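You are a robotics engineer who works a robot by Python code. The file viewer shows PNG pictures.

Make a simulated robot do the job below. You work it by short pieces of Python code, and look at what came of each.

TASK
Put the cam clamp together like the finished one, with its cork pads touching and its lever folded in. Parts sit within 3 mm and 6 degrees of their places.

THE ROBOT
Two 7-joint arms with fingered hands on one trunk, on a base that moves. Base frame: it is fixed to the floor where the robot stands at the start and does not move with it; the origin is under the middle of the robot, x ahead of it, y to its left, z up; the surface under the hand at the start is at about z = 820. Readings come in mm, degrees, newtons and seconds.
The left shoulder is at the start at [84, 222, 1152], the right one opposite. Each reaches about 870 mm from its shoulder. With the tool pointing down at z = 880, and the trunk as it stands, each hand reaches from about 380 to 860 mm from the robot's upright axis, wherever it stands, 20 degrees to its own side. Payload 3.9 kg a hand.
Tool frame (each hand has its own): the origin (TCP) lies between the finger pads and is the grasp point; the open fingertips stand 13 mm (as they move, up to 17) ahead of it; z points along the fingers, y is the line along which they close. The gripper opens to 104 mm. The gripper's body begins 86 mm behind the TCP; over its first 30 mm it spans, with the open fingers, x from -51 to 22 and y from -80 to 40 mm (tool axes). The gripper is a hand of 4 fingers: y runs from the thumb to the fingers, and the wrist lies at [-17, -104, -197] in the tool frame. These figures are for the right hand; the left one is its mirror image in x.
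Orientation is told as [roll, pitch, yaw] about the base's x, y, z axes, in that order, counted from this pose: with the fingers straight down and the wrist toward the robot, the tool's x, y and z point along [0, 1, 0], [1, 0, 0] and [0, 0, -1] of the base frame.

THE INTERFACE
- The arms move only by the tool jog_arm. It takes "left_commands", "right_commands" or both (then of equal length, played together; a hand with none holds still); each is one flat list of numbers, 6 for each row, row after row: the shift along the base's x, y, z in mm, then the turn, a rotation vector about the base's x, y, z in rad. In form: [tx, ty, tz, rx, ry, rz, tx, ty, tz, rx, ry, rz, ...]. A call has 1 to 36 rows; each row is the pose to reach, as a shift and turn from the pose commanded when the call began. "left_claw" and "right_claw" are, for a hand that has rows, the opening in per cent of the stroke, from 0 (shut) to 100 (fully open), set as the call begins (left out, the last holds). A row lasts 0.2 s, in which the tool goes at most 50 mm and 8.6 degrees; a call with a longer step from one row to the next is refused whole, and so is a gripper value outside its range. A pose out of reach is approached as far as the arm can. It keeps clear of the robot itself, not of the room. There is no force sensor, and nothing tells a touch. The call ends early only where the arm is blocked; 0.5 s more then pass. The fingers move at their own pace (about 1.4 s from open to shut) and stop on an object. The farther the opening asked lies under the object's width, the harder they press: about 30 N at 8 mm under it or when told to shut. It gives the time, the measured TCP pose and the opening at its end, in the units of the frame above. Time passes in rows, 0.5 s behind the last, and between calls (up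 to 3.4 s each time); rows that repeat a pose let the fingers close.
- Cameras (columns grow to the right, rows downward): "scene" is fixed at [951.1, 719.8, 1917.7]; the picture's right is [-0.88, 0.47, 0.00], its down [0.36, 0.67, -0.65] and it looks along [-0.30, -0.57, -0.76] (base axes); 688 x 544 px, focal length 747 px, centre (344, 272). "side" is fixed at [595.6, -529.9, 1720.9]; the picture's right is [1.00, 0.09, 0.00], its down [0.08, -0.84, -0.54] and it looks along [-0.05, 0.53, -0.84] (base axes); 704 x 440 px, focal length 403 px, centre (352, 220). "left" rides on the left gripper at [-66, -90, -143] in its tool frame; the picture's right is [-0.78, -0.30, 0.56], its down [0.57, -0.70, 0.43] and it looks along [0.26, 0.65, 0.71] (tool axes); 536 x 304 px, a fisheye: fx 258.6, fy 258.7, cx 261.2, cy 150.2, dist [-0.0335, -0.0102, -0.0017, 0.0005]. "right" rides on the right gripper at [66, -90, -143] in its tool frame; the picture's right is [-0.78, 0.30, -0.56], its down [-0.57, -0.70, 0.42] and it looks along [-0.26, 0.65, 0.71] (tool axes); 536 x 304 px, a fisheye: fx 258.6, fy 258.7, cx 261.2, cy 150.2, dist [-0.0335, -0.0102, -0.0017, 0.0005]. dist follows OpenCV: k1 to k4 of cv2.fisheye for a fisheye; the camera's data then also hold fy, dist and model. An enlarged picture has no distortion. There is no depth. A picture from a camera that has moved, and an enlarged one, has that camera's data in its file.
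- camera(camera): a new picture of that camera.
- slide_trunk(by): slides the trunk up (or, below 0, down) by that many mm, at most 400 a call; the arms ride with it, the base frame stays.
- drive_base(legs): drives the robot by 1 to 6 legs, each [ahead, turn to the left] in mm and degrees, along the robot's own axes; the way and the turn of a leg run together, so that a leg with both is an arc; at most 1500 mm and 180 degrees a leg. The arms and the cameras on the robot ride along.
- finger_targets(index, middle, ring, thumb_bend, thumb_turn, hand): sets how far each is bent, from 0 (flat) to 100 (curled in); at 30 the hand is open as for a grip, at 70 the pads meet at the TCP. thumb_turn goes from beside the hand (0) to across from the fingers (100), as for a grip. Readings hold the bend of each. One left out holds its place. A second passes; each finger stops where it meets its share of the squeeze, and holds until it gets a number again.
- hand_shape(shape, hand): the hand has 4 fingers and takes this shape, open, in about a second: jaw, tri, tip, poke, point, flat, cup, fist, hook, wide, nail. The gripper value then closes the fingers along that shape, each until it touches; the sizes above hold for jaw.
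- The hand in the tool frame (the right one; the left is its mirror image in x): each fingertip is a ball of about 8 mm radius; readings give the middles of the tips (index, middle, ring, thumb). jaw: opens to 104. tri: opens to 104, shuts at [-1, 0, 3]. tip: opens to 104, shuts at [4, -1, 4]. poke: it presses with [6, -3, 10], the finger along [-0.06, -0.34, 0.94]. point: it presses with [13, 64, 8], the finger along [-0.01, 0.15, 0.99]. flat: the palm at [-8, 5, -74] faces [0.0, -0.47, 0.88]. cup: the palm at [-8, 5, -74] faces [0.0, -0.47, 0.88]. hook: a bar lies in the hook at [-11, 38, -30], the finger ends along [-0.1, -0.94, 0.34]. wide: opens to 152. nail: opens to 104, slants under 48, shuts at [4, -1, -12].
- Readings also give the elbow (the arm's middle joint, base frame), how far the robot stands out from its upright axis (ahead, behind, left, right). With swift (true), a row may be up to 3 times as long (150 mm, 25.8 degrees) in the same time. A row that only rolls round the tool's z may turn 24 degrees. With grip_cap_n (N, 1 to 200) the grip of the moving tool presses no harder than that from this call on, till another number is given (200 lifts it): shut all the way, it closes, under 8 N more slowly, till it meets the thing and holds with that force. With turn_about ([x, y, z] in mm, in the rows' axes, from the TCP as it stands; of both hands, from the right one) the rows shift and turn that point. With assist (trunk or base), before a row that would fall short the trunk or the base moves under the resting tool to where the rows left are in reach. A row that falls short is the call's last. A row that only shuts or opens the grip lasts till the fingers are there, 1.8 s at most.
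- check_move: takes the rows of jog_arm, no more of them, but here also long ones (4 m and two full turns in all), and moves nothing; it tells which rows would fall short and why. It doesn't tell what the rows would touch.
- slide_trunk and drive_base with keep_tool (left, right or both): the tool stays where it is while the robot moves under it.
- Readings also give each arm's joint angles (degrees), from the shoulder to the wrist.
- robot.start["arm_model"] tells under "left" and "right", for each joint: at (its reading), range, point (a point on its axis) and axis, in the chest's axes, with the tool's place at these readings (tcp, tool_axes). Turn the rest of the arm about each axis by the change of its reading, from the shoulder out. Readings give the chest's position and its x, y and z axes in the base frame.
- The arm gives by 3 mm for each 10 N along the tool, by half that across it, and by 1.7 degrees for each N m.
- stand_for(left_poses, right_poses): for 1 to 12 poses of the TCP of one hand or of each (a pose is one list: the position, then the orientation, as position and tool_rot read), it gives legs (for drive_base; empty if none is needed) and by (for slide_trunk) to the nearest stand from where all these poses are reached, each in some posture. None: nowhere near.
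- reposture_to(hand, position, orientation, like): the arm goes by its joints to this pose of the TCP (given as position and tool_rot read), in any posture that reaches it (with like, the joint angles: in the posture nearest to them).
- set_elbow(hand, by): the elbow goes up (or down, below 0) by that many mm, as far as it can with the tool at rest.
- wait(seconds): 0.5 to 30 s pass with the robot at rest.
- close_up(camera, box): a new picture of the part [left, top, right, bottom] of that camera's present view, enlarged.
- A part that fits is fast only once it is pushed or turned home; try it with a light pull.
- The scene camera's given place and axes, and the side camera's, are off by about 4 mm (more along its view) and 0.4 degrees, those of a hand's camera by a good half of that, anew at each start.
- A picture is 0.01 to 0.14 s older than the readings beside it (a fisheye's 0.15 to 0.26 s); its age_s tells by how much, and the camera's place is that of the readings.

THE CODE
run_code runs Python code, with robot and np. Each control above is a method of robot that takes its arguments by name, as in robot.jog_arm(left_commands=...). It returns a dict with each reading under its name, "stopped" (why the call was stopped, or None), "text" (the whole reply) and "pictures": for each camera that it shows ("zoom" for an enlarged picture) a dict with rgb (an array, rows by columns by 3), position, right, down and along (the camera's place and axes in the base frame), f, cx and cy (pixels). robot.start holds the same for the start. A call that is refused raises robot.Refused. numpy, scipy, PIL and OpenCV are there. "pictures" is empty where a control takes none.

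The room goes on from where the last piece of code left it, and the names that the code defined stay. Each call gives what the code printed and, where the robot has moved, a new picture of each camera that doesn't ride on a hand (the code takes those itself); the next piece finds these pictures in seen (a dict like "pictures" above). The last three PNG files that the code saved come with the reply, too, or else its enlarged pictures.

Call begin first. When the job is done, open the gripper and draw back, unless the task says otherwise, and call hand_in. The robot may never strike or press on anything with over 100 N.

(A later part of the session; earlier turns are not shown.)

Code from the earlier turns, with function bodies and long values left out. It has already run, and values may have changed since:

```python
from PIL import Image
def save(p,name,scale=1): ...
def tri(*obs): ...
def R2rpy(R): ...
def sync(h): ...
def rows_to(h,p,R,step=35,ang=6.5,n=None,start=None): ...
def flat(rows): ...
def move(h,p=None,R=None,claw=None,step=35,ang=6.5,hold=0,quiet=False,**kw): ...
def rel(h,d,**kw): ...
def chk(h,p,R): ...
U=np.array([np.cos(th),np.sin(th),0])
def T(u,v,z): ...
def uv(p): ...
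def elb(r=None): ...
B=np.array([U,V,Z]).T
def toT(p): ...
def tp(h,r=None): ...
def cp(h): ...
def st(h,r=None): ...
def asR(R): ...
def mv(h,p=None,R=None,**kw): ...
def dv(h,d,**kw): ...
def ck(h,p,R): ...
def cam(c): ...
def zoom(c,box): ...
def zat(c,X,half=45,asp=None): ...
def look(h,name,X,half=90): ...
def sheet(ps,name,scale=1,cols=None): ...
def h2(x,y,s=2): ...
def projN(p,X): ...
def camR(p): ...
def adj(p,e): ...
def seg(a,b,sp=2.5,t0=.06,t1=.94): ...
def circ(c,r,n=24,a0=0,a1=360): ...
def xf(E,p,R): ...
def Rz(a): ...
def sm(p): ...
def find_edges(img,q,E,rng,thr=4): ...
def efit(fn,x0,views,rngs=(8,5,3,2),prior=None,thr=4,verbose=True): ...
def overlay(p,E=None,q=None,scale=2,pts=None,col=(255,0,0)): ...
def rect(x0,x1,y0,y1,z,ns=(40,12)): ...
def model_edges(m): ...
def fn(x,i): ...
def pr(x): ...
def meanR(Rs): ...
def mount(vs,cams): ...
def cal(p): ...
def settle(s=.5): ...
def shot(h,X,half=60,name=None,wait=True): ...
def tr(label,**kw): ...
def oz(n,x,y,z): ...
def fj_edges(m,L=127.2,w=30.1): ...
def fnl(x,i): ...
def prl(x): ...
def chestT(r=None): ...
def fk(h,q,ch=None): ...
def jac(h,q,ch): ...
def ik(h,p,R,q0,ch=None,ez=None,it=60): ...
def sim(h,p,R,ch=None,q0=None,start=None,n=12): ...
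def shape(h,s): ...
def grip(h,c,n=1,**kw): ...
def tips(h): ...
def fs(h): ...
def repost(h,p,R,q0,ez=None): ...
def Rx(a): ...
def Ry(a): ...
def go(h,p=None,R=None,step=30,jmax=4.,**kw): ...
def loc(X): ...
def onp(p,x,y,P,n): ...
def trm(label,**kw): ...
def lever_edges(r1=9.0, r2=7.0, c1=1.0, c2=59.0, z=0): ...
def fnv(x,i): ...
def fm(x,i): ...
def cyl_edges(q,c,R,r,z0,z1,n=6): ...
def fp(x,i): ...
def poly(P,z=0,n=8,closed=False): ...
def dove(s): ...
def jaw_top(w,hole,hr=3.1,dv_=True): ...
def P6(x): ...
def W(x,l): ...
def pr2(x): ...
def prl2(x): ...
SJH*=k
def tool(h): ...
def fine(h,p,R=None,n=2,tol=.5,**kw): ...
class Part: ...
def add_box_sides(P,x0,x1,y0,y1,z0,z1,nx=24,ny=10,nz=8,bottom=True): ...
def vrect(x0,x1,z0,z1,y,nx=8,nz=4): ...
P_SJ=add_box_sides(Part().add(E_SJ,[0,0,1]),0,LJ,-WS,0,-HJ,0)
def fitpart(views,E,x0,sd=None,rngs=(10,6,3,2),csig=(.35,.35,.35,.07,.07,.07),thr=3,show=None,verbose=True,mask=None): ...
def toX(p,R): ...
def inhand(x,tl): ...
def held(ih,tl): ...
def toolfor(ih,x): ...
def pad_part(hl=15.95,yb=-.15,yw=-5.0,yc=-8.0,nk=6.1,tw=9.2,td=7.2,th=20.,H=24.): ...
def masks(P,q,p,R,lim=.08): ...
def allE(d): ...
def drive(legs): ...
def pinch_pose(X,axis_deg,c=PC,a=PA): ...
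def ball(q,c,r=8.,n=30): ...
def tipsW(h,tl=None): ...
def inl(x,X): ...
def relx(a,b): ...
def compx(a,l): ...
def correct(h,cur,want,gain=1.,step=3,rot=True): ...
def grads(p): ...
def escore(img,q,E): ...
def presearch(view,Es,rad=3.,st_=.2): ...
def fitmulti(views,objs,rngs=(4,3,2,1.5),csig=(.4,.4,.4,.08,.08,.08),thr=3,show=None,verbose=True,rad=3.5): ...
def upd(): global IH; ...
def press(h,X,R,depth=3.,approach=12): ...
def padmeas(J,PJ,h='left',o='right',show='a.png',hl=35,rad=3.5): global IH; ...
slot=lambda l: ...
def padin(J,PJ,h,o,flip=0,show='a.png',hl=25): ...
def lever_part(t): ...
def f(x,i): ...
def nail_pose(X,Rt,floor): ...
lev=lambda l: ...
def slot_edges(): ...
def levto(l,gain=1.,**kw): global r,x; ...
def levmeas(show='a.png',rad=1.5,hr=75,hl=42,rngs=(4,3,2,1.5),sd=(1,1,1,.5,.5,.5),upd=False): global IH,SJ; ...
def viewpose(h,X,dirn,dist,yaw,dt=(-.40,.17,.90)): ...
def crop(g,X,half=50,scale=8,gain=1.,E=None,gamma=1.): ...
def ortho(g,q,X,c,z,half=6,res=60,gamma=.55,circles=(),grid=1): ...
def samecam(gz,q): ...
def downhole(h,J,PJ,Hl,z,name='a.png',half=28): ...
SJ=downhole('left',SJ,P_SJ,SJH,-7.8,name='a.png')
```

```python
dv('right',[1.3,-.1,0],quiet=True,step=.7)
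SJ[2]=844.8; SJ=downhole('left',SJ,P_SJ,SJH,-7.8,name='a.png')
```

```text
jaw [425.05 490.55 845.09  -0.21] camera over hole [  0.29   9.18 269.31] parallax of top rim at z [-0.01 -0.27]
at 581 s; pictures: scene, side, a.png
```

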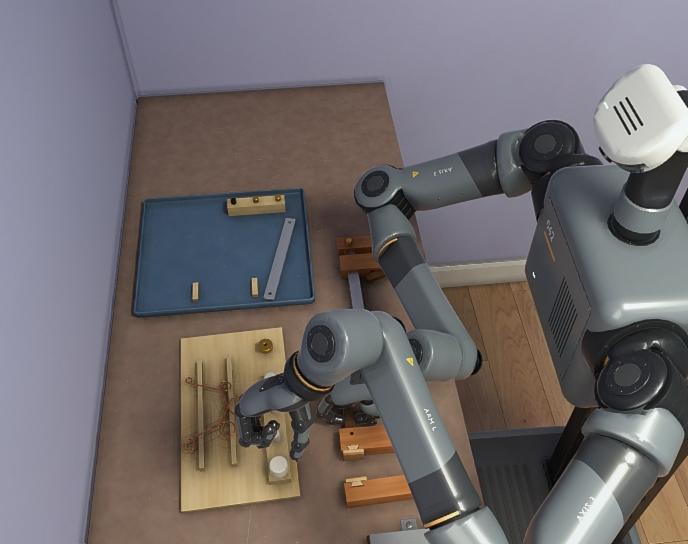

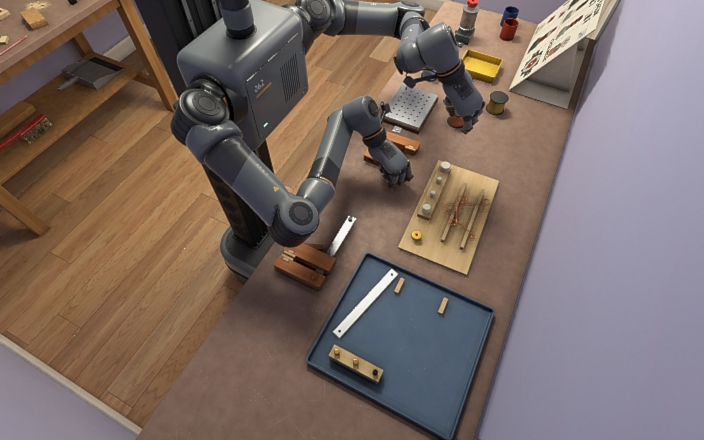

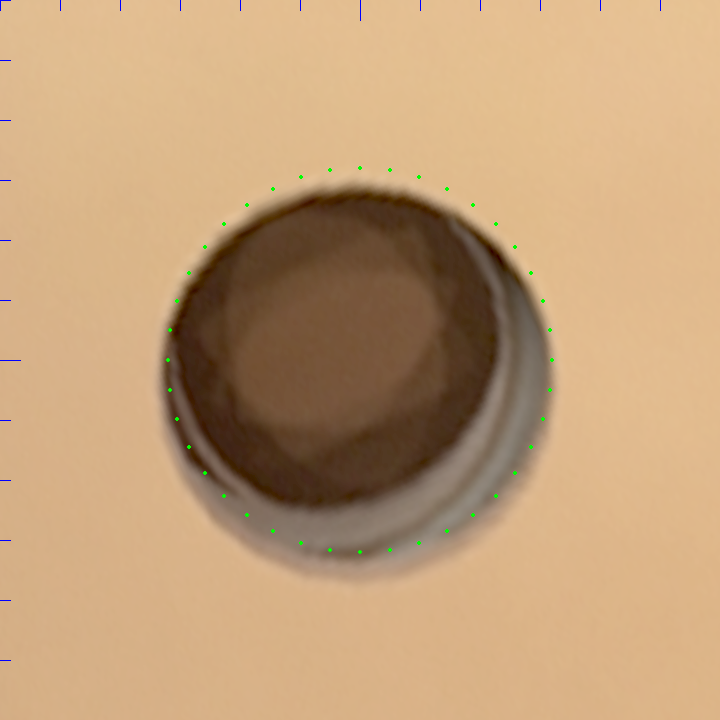

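```python
dv('right',[.35,0,0],quiet=True,step=.7)
SJ[2]=844.8; SJ=downhole('left',SJ,P_SJ,SJH,-7.8,name='a.png')
grip('right',26,n=2)
SJ[2]=844.8; SJ=downhole('left',SJ,P_SJ,SJH,-7.8,name='b.png')
```

```text
jaw [425.05 490.55 845.09  -0.21] camera over hole [  0.32   9.17 269.35] parallax of top rim at z [-0.01 -0.27]
jaw [425.06 490.55 845.1   -0.21] camera over hole [  0.28   9.18 269.3 ] parallax of top rim at z [-0.01 -0.27]
at 583 s; pictures: scene, side, a.png, b.png
```

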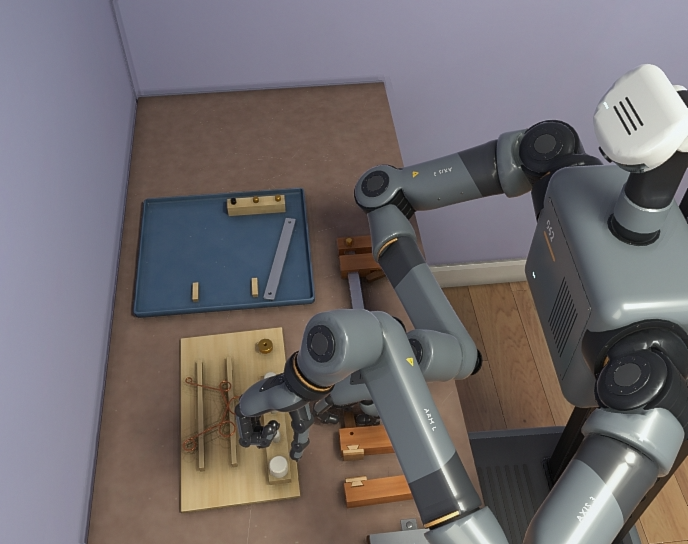

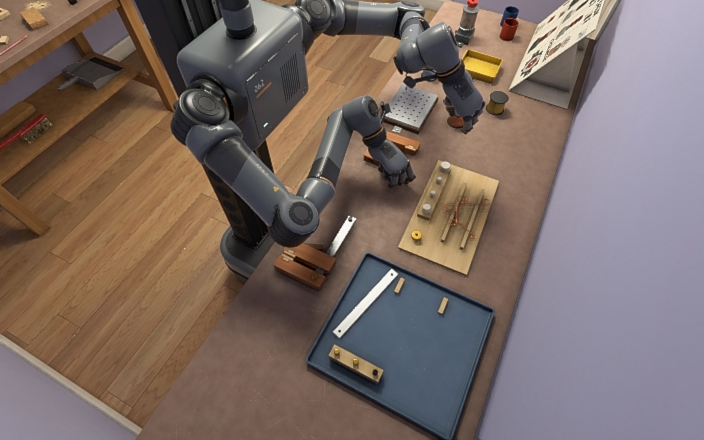

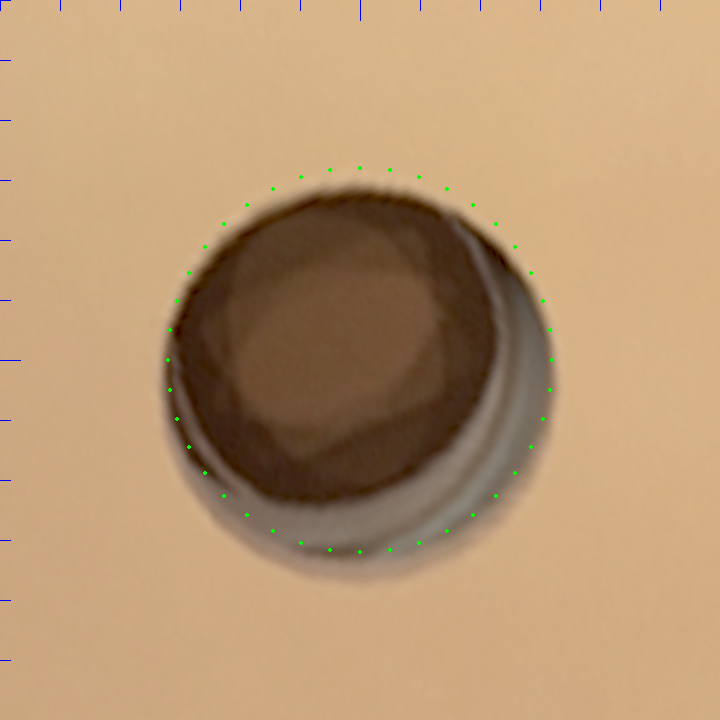

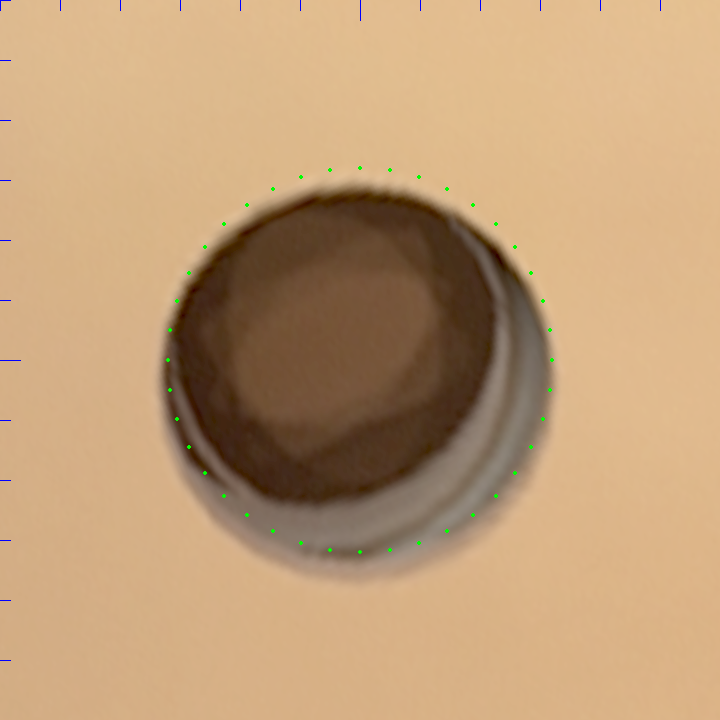

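```python
import inspect
print(st('left')); print(st('right'))
```

```text
left pos [647.96 550.01 991.7 ] rot [ 22.3   9.2 -23.3] w 36.3 | cmd [647.39 548.55 991.98] [ 22.36   9.12 -23.17] | J [  52   59  -37  126   51 -101   31] elb [ 386.  800. 1053.] | stop None t 583.4
None
right pos [533.64 426.6  821.5 ] rot [  1.   -2.3 -16.6] w 27.0 | cmd [533.55 425.   823.82] [  0.87  -2.16 -16.78] | J [  61   27  -82  122   26 -108  116] elb [432.  85. 995.] | stop None t 583.4
None
at 583 s; pictures: none, as the robot has not moved
```

```python
go('left',(600,660,985),[10,4,-60],step=15)
go('left',(595,700,960),[0,0,-92],step=15)
dv('right',[0,0,40],step=6)
dv('right',[0,0,80],step=20)
st('left');st('right')
g=shot('left',W(SJ,[90,-30,-5]),80); save(g,'a.png')
```

```text
left pos [600.34 660.83 984.7 ] rot [ 10.    4.  -60.2] w 36.3 | cmd [600. 660. 985.] [ 10.   4. -60.] | J [ 15  74   6 126  91 -81 -21] elb [ 249.  871. 1045.] | stop None t 587.0
left pos [595.63 699.21 957.9 ] rot [  0.    0.1 -92. ] w 36.3 | cmd [595. 700. 960.] [  0.   0. -92.] | J [  26   68    0  103  111 -101  -57] elb [ 291.  853. 1030.] | stop None t 589.6
right pos [534.77 424.9  863.4 ] rot [  1.   -2.3 -16.6] w 27.0 | cmd [533.55 425.   863.82] [  0.87  -2.16 -16.78] | J [  69   29  -81  125   35 -110  118] elb [ 450.   88. 1033.] | stop None t 591.5
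right pos [535.84 427.82 943.8 ] rot [  1.1  -2.4 -16.7] w 27.0 | cmd [533.55 425.   943.82] [  0.87  -2.16 -16.78] | J [  86   35  -78  129   55 -107  123] elb [ 461.   92. 1134.] | stop None t 592.7
left pos [595.38 699.54 957.8 ] rot [  0.    0.1 -92. ] w 36.3 | cmd [595. 700. 960.] [  0.   0. -92.] | J [  25   68    0  103  111 -101  -57] elb [ 288.  854. 1034.] | stop None t 592.7
right pos [535.84 427.82 943.8 ] rot [  1.1  -2.4 -16.7] w 27.0 | cmd [533.55 425.   943.82] [  0.87  -2.16 -16.78] | J [  86   35  -78  129   55 -107  123] elb [ 461.   92. 1134.] | stop None t 592.7
at 593 s; pictures: scene, side, a.png
```

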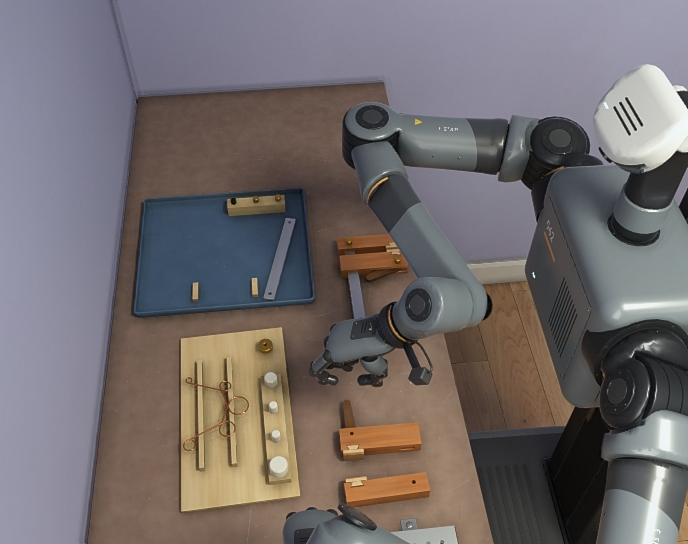

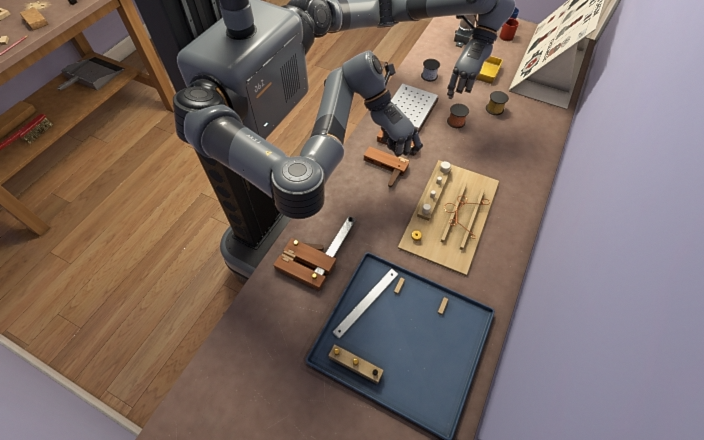

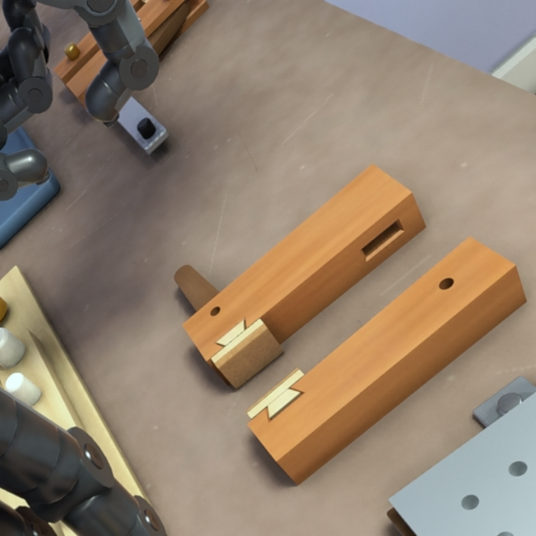

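```python
for yaw in (75,45,-15):
    for p in [(625,-77,960),(625,-77,845),(533,462,845)]:
        Q,e,pts=sim('right',np.array(p,float),asR([0,0,yaw]),n=20)
        print(yaw,p,Q[-1].round(),np.round(e,1) if np.ndim(e)==0 else np.round(e[-1],1),ck('right',p,[0,0,yaw])[:80])
print(robot.start['arm_model']['right'])
```

```text
75 (625, -77, 960) [ 62.  91. -58.  79. 134. -83. -74.] 21.4 every row is in reach
right fingertips at the last pose, as now bent (base frame
75 (625, -77, 845) [ 63.  87. -74.  76. 139. -70. -85.] 14.4 every row is in reach
right fingertips at the last pose, as now bent (base frame
75 (533, 462, 845) [ 85.  48. -93. 123.  67. -36.  26.] 0.0 every row is in reach
right fingertips at the last pose, as now bent (base frame
45 (625, -77, 960) [ 56. 103. -56.  96. 130. -59. -45.] 22.8 every row is in reach
right fingertips at the last pose, as now bent (base frame
45 (625, -77, 845) [ 61.  98. -76.  94. 133. -45. -55.] 15.5 every row is in reach
right fingertips at the last pose, as now bent (base frame
45 (533, 462, 845) [ 80.  45. -92. 127.  40. -55.  69.] 0.0 every row is in reach
right fingertips at the last pose, as now bent (base frame
-15 (625, -77, 960) [ 54. 113. -62. 122.  74. -47.  53.] 13.5 every row is in reach
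right fingertips at the last pose, as now bent (base frame
-15 (625, -77, 845) [ 57. 105. -85. 118.  51. -35.  69.] 4.7 every row is in reach
right fingertips at the last pose, as now bent (base frame
-15 (533, 462, 845) [  82.   26.  -89.  120.   46. -100.  126.] 0.0 every row is in reach
right fingertips at the last pose, as now bent (base frame
{'at': [50.9, 93.69, -12.5, 118.06, -89.7, 89.56, -138.5], 'range': [[-66.0, 170.0], [-23.0, 147.0], [-147.0, 147.0], [2.0, 144.0], [-164.0, 164.0], [-115.0, 115.0], [-172.0, 172.0]], 'point': [[69.8, -153.5, 0.1], [85.8, -220.8, 7.3], [101.5, -305.1, 20.1], [161.3, -495.0, 67.1], [242.7, -445.0, 127.6], [349.7, -245.2, 206.1], [382.8, -245.2, 162.2]], 'axis': [[0.0, -0.9553, 0.2956], [-0.6305, -0.2294, -0.7415], [0.1812, -0.9724, 0.1468], [-0.6003, 0.0088, 0.7997], [0.6021, 0.6631, 0.4447], [-0.5294, 0.7485, -0.3993], [0.6022, 0.0001, -0.7983]], 'slides': [False, False, False, False, False, False, False], 'tcp': [454.2, -228.4, 9.6], 'tool_axes': [[-0.0006, 1.0, -0.0003], [1.0, 0.0006, 0.0005], [0.0005, -0.0003, -1.0]]}
at 593 s; pictures: scene, side
```

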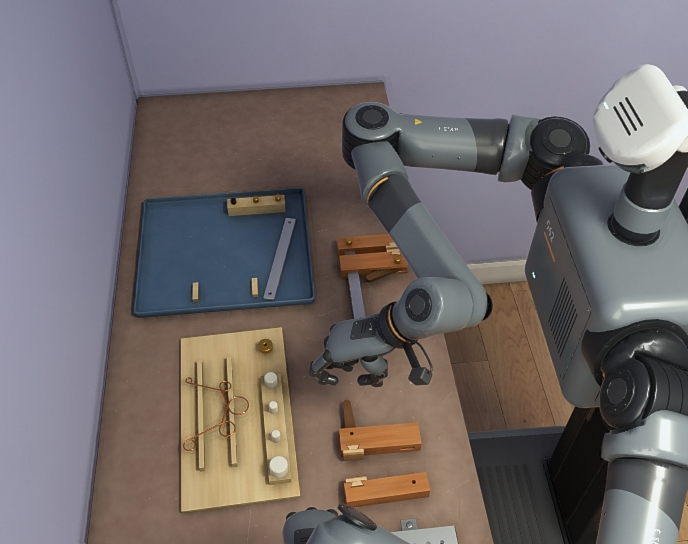

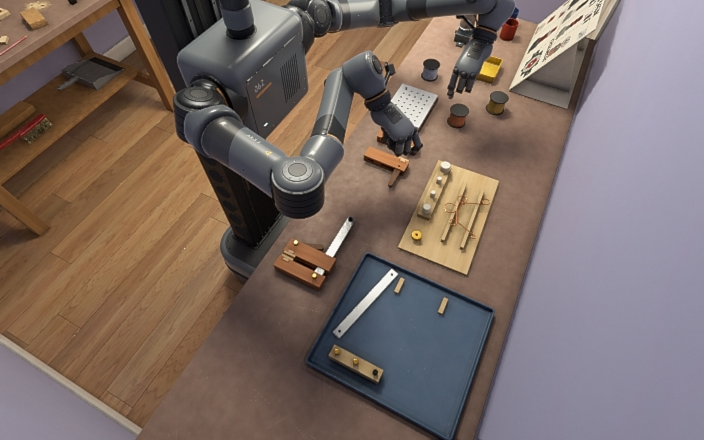

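```python
def simpath(h,wps,q0=None,start=None):
    q=q0; s=start
    for p,R in wps:
        Q,e,pts=sim(h,np.array(p,float),asR(R),q0=q,start=s,n=14); q=Q[-1]; s=(np.array(p,float),asR(R))
        print(p,R if not isinstance(R,np.ndarray) else R2rpy(R),'q',q.round(),'min|q6|',np.abs(Q[:,5]).min().round(),'err',round(e,1),'elb',pts[3].round())
simpath('right',[((600,350,970),[0,0,-15]),((600,350,970),[0,0,75]),((625,150,970),[0,0,75]),((625,-77,950),[0,0,75]),((625,-77,845),[0,0,75])])
simpath('right',[((640,400,970),[0,0,-15]),((640,400,970),[0,0,75]),((625,150,970),[0,0,75]),((625,-77,950),[0,0,75]),((625,-77,845),[0,0,75])])
```

```text
(600, 350, 970) [0, 0, -15] q [ 84.  51. -73. 128.  58. -98. 106.] min|q6| 98.0 err 0.0 elb [ 431.   15. 1149.]
(600, 350, 970) [0, 0, 75] q [ 76.  65. -62. 120. 100. -57.  -6.] min|q6| 54.0 err 0.0 elb [ 387.  -44. 1147.]
(625, 150, 970) [0, 0, 75] q [ 65.  86. -54. 110. 122. -64. -40.] min|q6| 57.0 err 0.0 elb [ 296. -105. 1161.]
(625, -77, 950) [0, 0, 75] q [ 58.  90. -53.  79. 133. -82. -74.] min|q6| 64.0 err 0.0 elb [ 269. -116. 1159.]
(625, -77, 845) [0, 0, 75] q [ 50.  85. -56.  77. 132. -73. -81.] min|q6| 73.0 err 0.0 elb [ 279. -115. 1125.]
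(640, 400, 970) [0, 0, -15] q [ 87.  40. -75. 114.  57. -96. 104.] min|q6| 96.0 err 0.0 elb [ 455.   68. 1149.]
(640, 400, 970) [0, 0, 75] q [ 80.  52. -64. 107.  97. -58.  -6.] min|q6| 56.0 err 0.0 elb [ 427.    7. 1139.]
(625, 150, 970) [0, 0, 75] q [ 64.  85. -52. 110. 122. -65. -40.] min|q6| 58.0 err 0.0 elb [ 296. -106. 1159.]
(625, -77, 950) [0, 0, 75] q [ 57.  90. -51.  79. 132. -83. -74.] min|q6| 65.0 err 0.0 elb [ 269. -116. 1157.]
(625, -77, 845) [0, 0, 75] q [ 49.  85. -55.  77. 131. -73. -81.] min|q6| 73.0 err 0.0 elb [ 279. -116. 1123.]
at 593 s; pictures: none, as the robot has not moved
```

```python
go('right',(600,350,970),[0,0,-15]); go('right',(600,350,970),[0,0,75]); go('right',(625,150,970),[0,0,75]); go('right',(625,-60,930),[0,0,75])
settle()
p=cam('right'); save(p,'a.png',1.5)
g=shot('right',[655,-77,852],60); save(g,'b.png',1.5); fs('right')
```

```text
right pos [602.64 351.89 970.9 ] rot [  0.2   0.2 -15.2] w 27.0 | cmd [600. 350. 970.] [  0.   0. -15.] | J [ 88  52 -76 128  60 -95 108] elb [ 429.   18. 1167.] | stop None t 595.1
right pos [600.79 351.14 968.4 ] rot [ 0.   0.2 75.1] w 27.0 | cmd [600. 350. 970.] [ 0.  0. 75.] | J [ 79  65 -66 119 101 -54  -6] elb [ 389.  -42. 1158.] | stop None t 603.1
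right pos [626.63 149.78 967.9 ] rot [-0.   0.1 75. ] w 27.0 | cmd [625. 150. 970.] [ 0.  0. 75.] | J [ 68  86 -57 110 123 -63 -40] elb [ 300. -108. 1166.] | stop None t 605.5
right pos [625.51 -58.85 927.9 ] rot [-0.   0.1 75. ] w 27.0 | cmd [625. -60. 930.] [ 0.  0. 75.] | J [ 58  91 -57  83 134 -77 -74] elb [ 268. -117. 1162.] | stop None t 608.3
right nail w 27.0 bend [71.0, 93.0, 95.0, 50.0, 100.0] tips [[8.8, 21.1, -10.9], [-10.6, -4.0, -45.7], [-30.1, -7.5, -54.4], [0.2, -22.0, -12.8]]
at 609 s; pictures: scene, side, a.png, b.png
```

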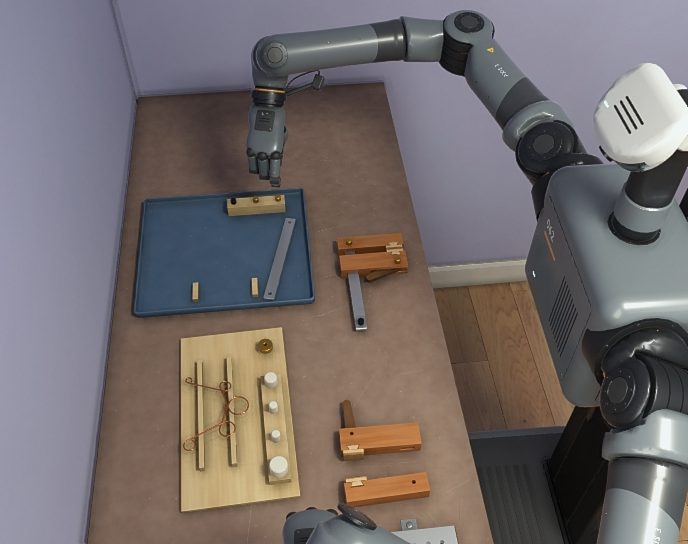

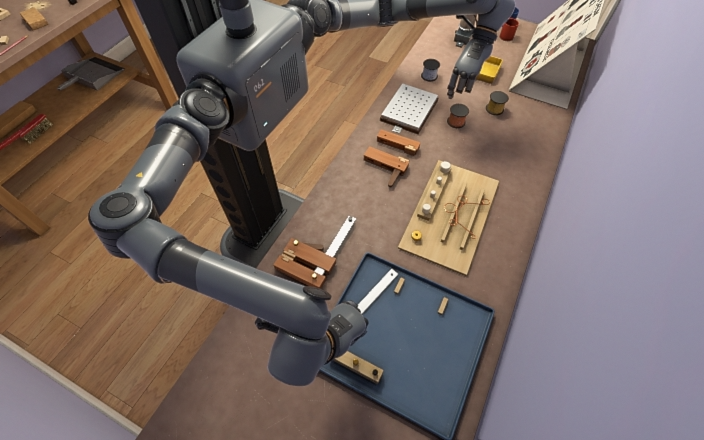

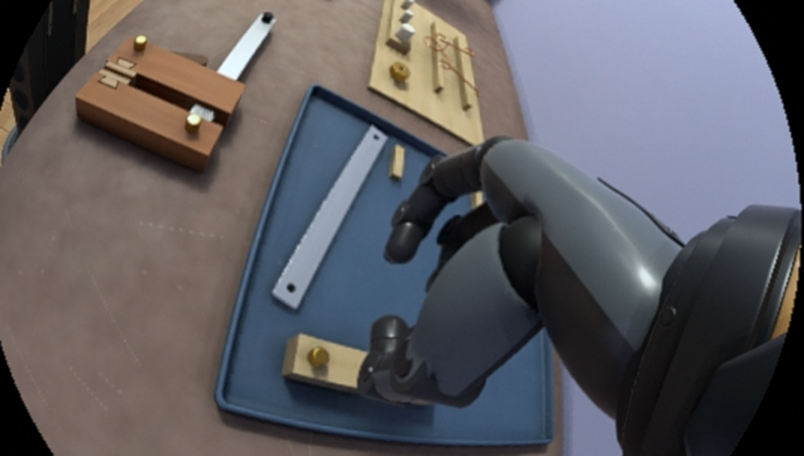

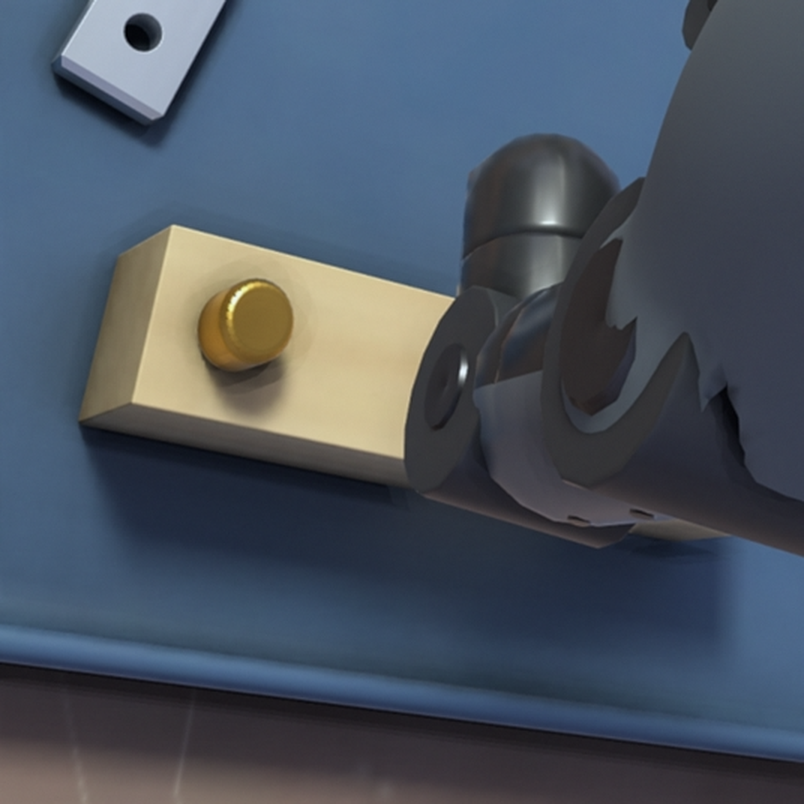

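```python
V=[shot('right',[628,-77,850],32)]
go('right',(690,-10,915),[0,0,75]); V.append(shot('right',[628,-77,850],32)); gA=shot('right',[668,-77,850],70,wait=False)
go('right',(660,40,900),[0,0,75]); V.append(shot('right',[628,-77,850],32))
go('right',(625,-75,895),[0,0,75]); V.append(shot('right',[628,-77,850],32))
sheet([Image.fromarray(np.asarray(v['rgb']).astype(np.uint8)) for v in V] if False else V,'a.png',1,2) if False else None
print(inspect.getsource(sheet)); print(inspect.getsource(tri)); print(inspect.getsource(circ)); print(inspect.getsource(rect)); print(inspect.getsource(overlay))
Image.fromarray(np.vstack([np.hstack([V[0]['rgb'],V[1]['rgb']]),np.hstack([V[2]['rgb'],V[3]['rgb']])]).astype(np.uint8)).save('a.png'); save(gA,'b.png',1.5)
```

```text
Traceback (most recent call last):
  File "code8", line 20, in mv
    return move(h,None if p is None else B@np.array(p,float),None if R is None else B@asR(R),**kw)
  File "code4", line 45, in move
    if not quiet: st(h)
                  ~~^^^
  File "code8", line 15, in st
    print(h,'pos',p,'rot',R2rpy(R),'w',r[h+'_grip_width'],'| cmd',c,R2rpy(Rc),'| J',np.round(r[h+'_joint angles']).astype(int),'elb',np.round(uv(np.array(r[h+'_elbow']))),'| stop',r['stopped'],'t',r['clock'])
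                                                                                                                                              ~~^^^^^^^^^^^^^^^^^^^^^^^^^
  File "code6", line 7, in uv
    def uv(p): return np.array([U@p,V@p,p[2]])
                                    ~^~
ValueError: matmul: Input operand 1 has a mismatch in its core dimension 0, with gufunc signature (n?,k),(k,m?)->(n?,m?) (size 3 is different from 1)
at 611 s; pictures: scene, side, 1234_zoom.png
```

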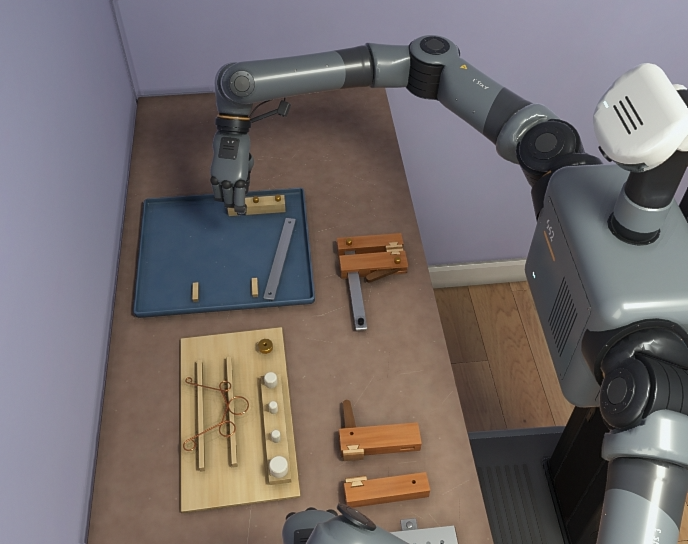

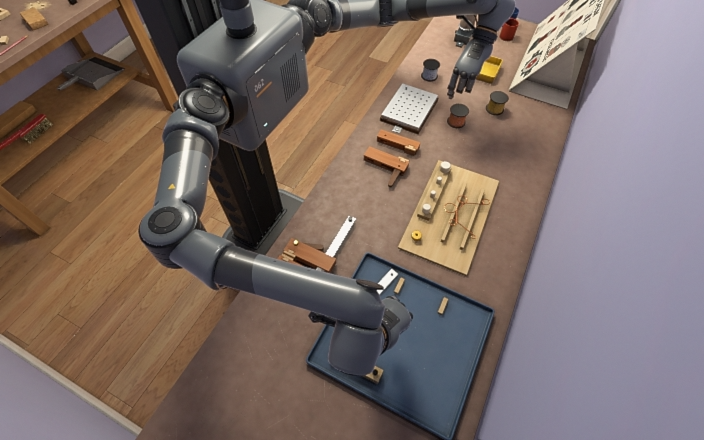

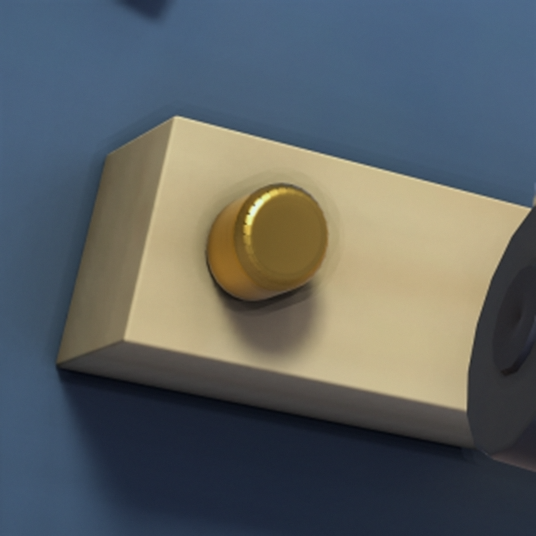

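```python
vs=list(V); V=B[:,1].copy(); print(U,V,B[:,0]); st('right')
vs.append(shot('right',[628,-77,850],32)); gA=shot('right',[668,-77,850],70,wait=False)
go('right',(660,40,900),[0,0,75]); vs.append(shot('right',[628,-77,850],32))
go('right',(625,-75,895),[0,0,75]); vs.append(shot('right',[628,-77,850],32))
def grid4(gs,name,cols=2):
    ims=[np.asarray(g['rgb'] if isinstance(g,dict) else g).astype(np.uint8) for g in gs]
    h=max(i.shape[0] for i in ims); w=max(i.shape[1] for i in ims)
    rows=-(-len(ims)//cols); out=np.zeros((rows*h,cols*w,3),np.uint8)
    for k,i in enumerate(ims): out[k//cols*h:k//cols*h+i.shape[0],k%cols*w:k%cols*w+i.shape[1]]=i
    Image.fromarray(out).save(name)
grid4(vs,'a.png'); save(gA,'b.png',1.5)
```

```text
[ 0.93 -0.38  0.  ] [0.38 0.93 0.  ] [ 0.93 -0.38  0.  ]
right pos [691.56  -7.22 913.8 ] rot [ 0.1  0.2 75. ] w 27.0 | cmd [690. -10. 915.] [ 0.  0. 75.] | J [ 63  77 -58  74 126 -77 -68] elb [ 332.  -93. 1135.] | stop None t 611.0
right pos [663.93  41.97 898.2 ] rot [-0.1  0.2 75. ] w 27.0 | cmd [660.  40. 900.] [ 0.  0. 75.] | J [ 61  82 -60  90 126 -67 -62] elb [ 308. -104. 1140.] | stop None t 612.9
right pos [625.79 -73.22 891.3 ] rot [-0.   0.1 75. ] w 27.0 | cmd [625. -75. 895.] [ 0.  0. 75.] | J [ 57  90 -60  80 134 -75 -78] elb [ 274. -118. 1150.] | stop None t 615.0
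at 616 s; pictures: scene, side, a.png, b.png
```

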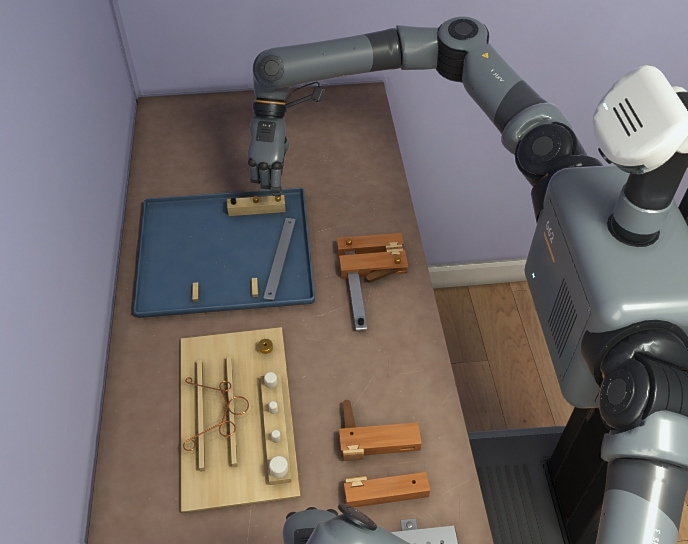

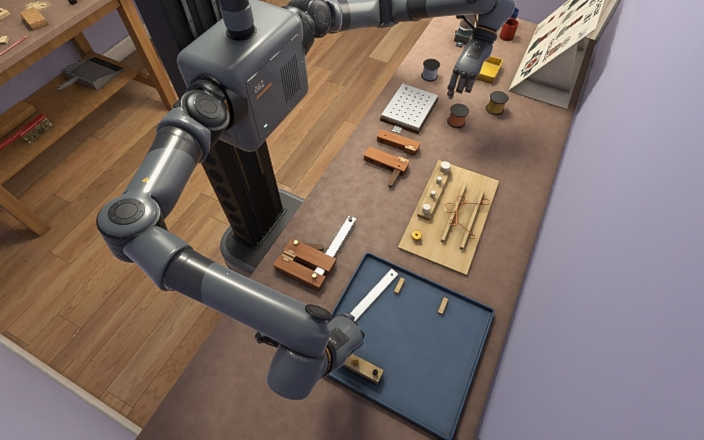

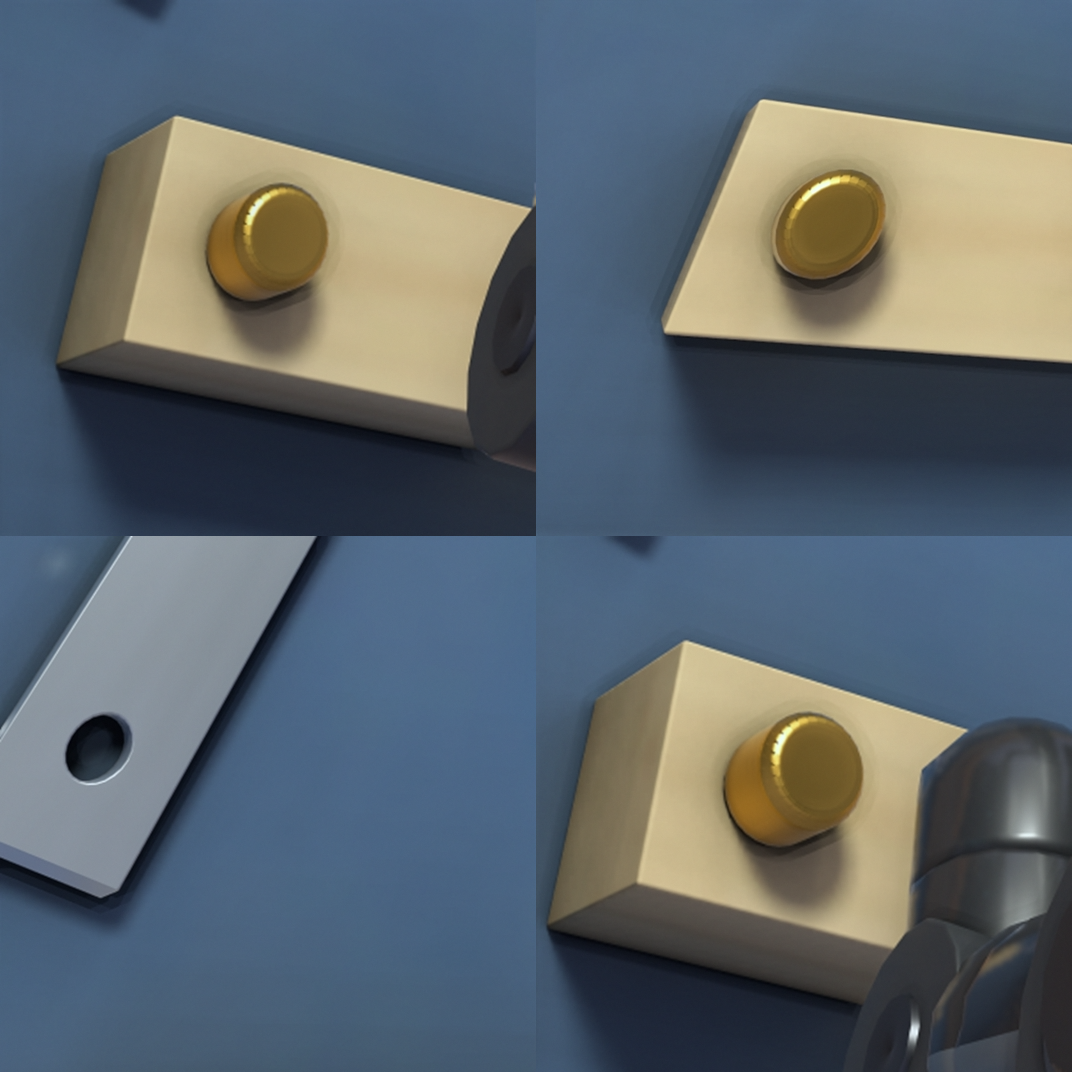

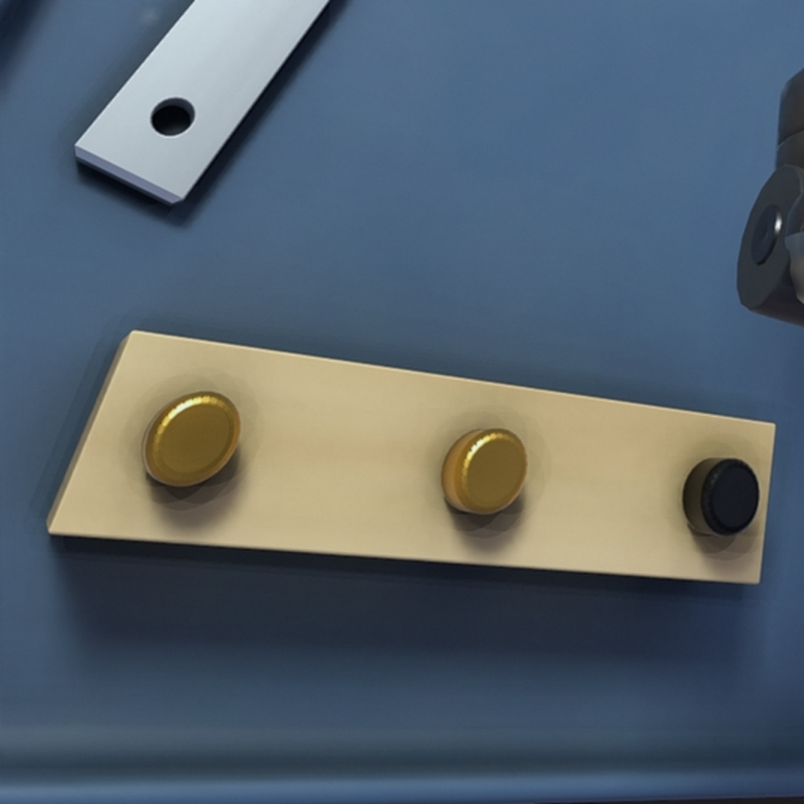

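```python
print(tri((vs[0],176,116),(vs[1],760-536,100),(vs[3],685-536,641-536)))
print(tri((vs[0],126,340),(vs[1],667-536,333),(vs[3],638-536,883-536)))
print(tri((vs[0],57,364),(vs[3],548-536,927-536)))
print(tri((vs[0],285,236),(vs[1],830-536,223),(vs[3],816-536,768-536)))
# model of a pin head: origin at the underside of the head
def head_edges(q,p,R,r=6.0,h=10.,ch=1.2):
    a=R[:,2]; w=q['position']-p; w=w-a*(w@a); w/=np.linalg.norm(w); a0=np.degrees(np.arctan2(w@R[:,1],w@R[:,0]))
    return np.vstack([cyl_edges(q,p,R,r,ch,h-ch,5), xf(circ([0,0,h-ch*.6],r-.15,14,a0+100,a0+260),p,R), xf(circ([0,0,ch*.6],r-.15,14,a0-80,a0+80),p,R)])
HOLD=np.r_[seg([0,12.5,0],[35,12.5,0]),seg([0,-12.5,0],[35,-12.5,0]),seg([0,-12.5,0],[0,12.5,0])]
c0=tri((vs[0],285,236),(vs[1],830-536,223),(vs[3],816-536,768-536))[0]
x,=fitmulti([vs[0],vs[1],vs[3]],[(head_edges,[c0[0],c0[1],c0[2]-10,0],[2,2,2,.01])],rngs=(8,5,3,2),show='a.png',rad=0); print(x)
```

```text
(array([611.13, -63.96, 848.77]), [0.25358337879872933, 0.06829060841166328, 0.19932980155189056])
(array([611.38, -89.52, 848.47]), [0.30031653221618987, 0.23757494004123458, 0.24756214387091244])
(array([613.14, -88.21, 819.18]), [0.0051172116559624805, 0.005117211655900785])
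(array([623.79, -76.88, 858.65]), [0.23789396387149292, 0.09776928852710638, 0.18063035435650138])
 inliers [['30/38'], ['23/38'], ['31/38']]
[623.8  -76.83 848.94  -0.  ]
at 616 s; pictures: a.png
```

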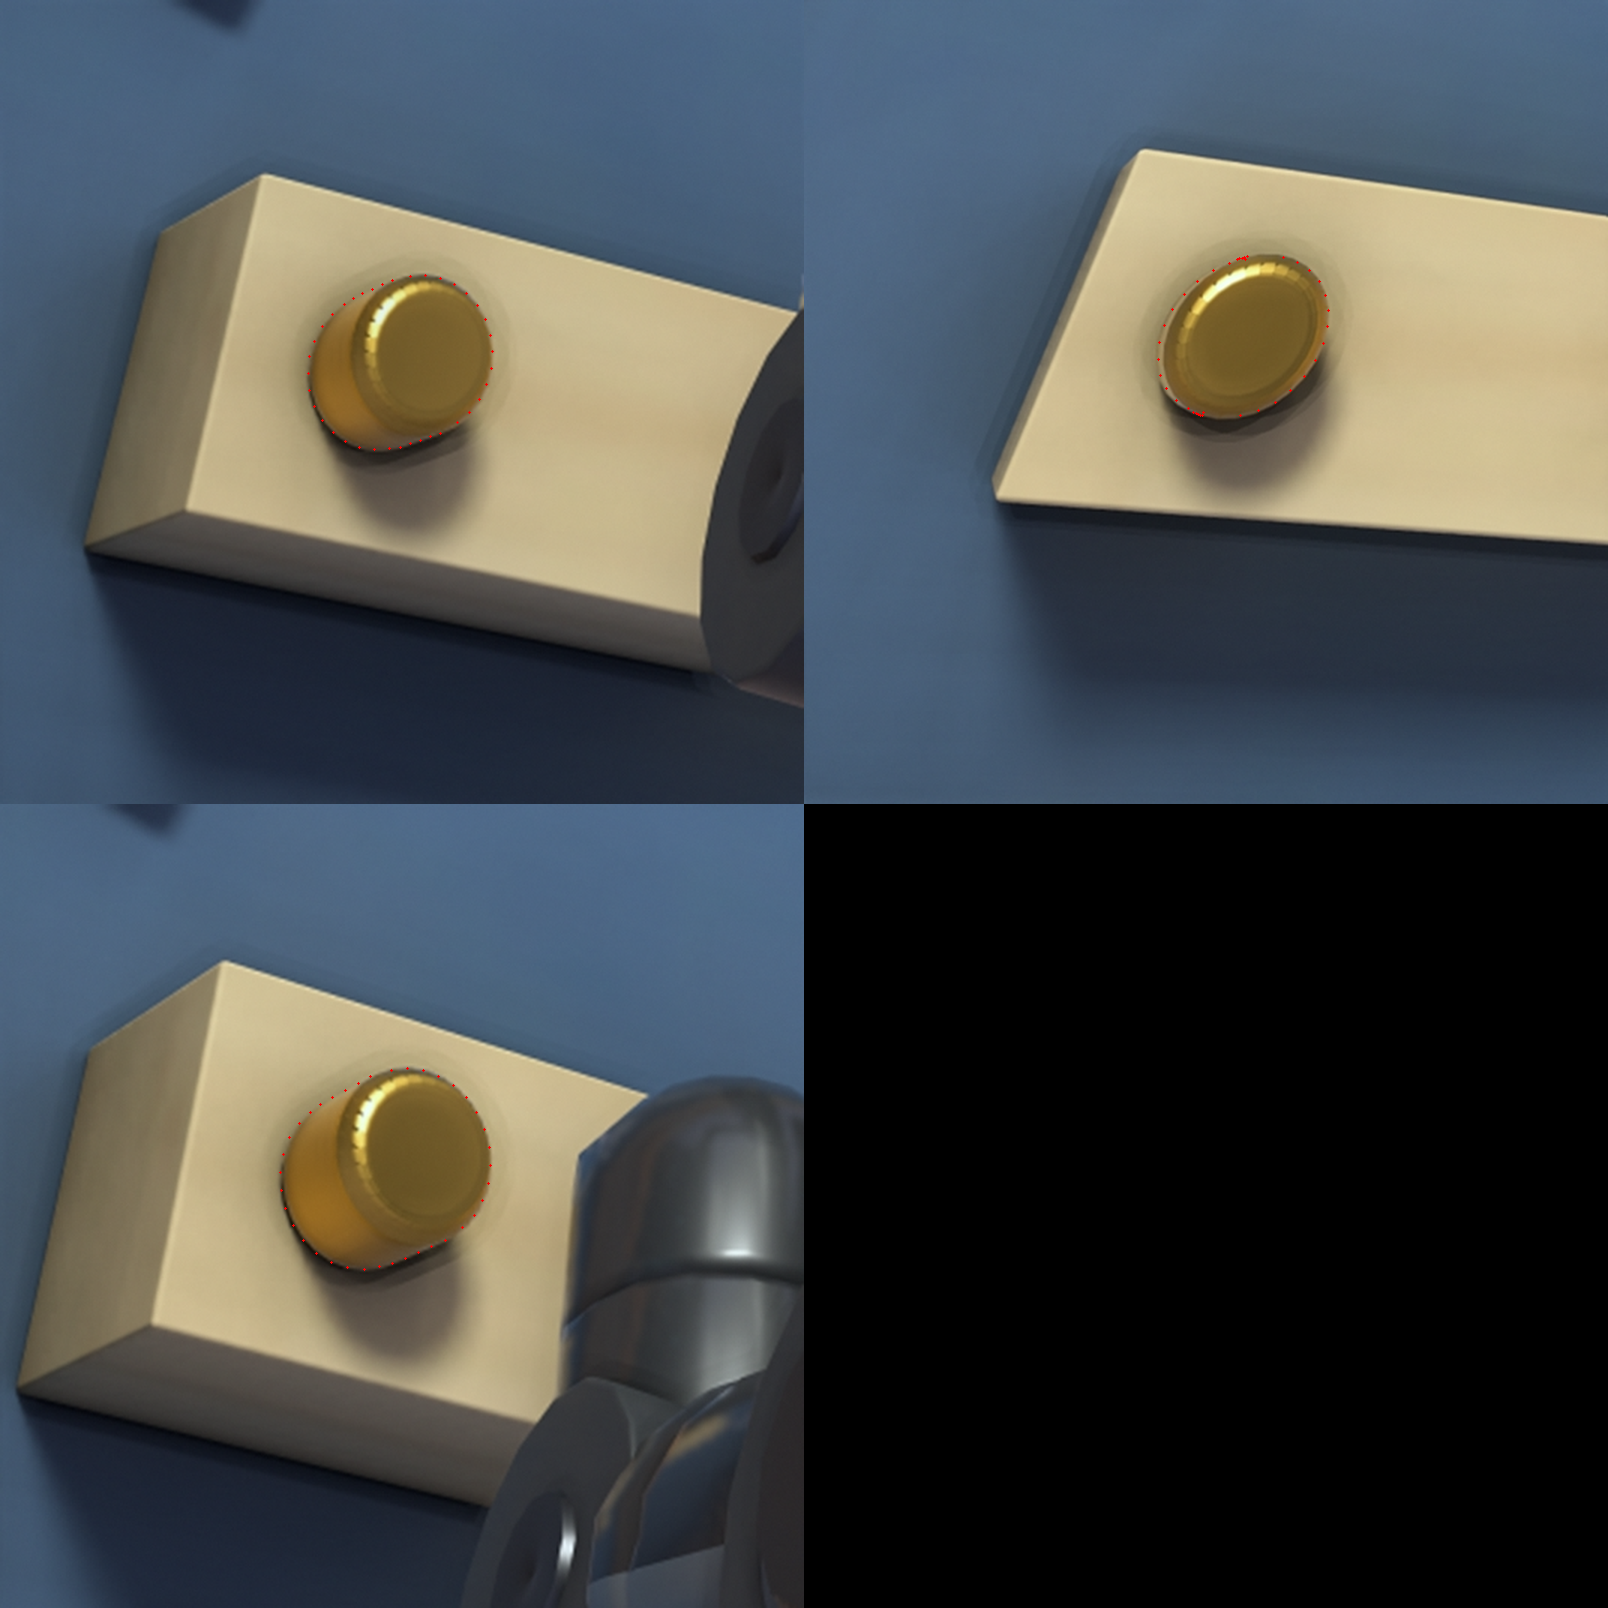

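```python
PIN1=np.array([623.8,-76.85,848.7])
out=[]
for c in (16,11,7):
    grip('right',c,n=3,grip_cap_n=6); fs('right'); t=tips('right'); d=t[0]-t[3]
    print('  mid',(t[0]+t[3])/2,'dist',np.linalg.norm(d),'skew',np.degrees(np.arctan2(d[0],d[1])))
    if c==11: settle(); p,R=tool('right'); out.append(shot('right',p+R@[4,0,-12],35))
grip('right',26,n=3); fs('right')
sheet(out,'a.png',1.5)
```

```text
right nail w 17.6 bend [73.0, 93.0, 95.0, 50.0, 100.0] tips [[8.6, 15.0, -11.9], [-11.4, -3.3, -45.3], [-30.1, -7.5, -54.4], [-0.1, -17.9, -13.1]]
  mid [  4.25  -1.45 -12.5 ] dist 34.05201902971393 skew 14.812118926413843
right nail w 11.2 bend [74.0, 93.0, 95.0, 50.0, 100.0] tips [[7.8, 11.9, -11.8], [-11.6, -4.3, -46.4], [-30.1, -7.5, -54.4], [1.0, -14.9, -12.5]]
  mid [  4.4   -1.5  -12.15] dist 27.658091040417087 skew 14.237280465761085
right nail w 8.2 bend [74.0, 93.0, 95.0, 50.0, 100.0] tips [[8.1, 11.2, -11.3], [-11.6, -4.3, -46.4], [-29.6, -7.0, -52.9], [-0.3, -11.6, -14.0]]
  mid [  3.9   -0.2  -12.65] dist 24.4476992782552 skew 20.22485943116808
right nail w 27.9 bend [71.0, 93.0, 95.0, 50.0, 100.0] tips [[8.4, 19.4, -12.0], [-10.9, -2.9, -44.7], [-30.6, -6.7, -54.1], [-0.5, -21.4, -12.9]]
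at 621 s; pictures: scene, side, a.png
```

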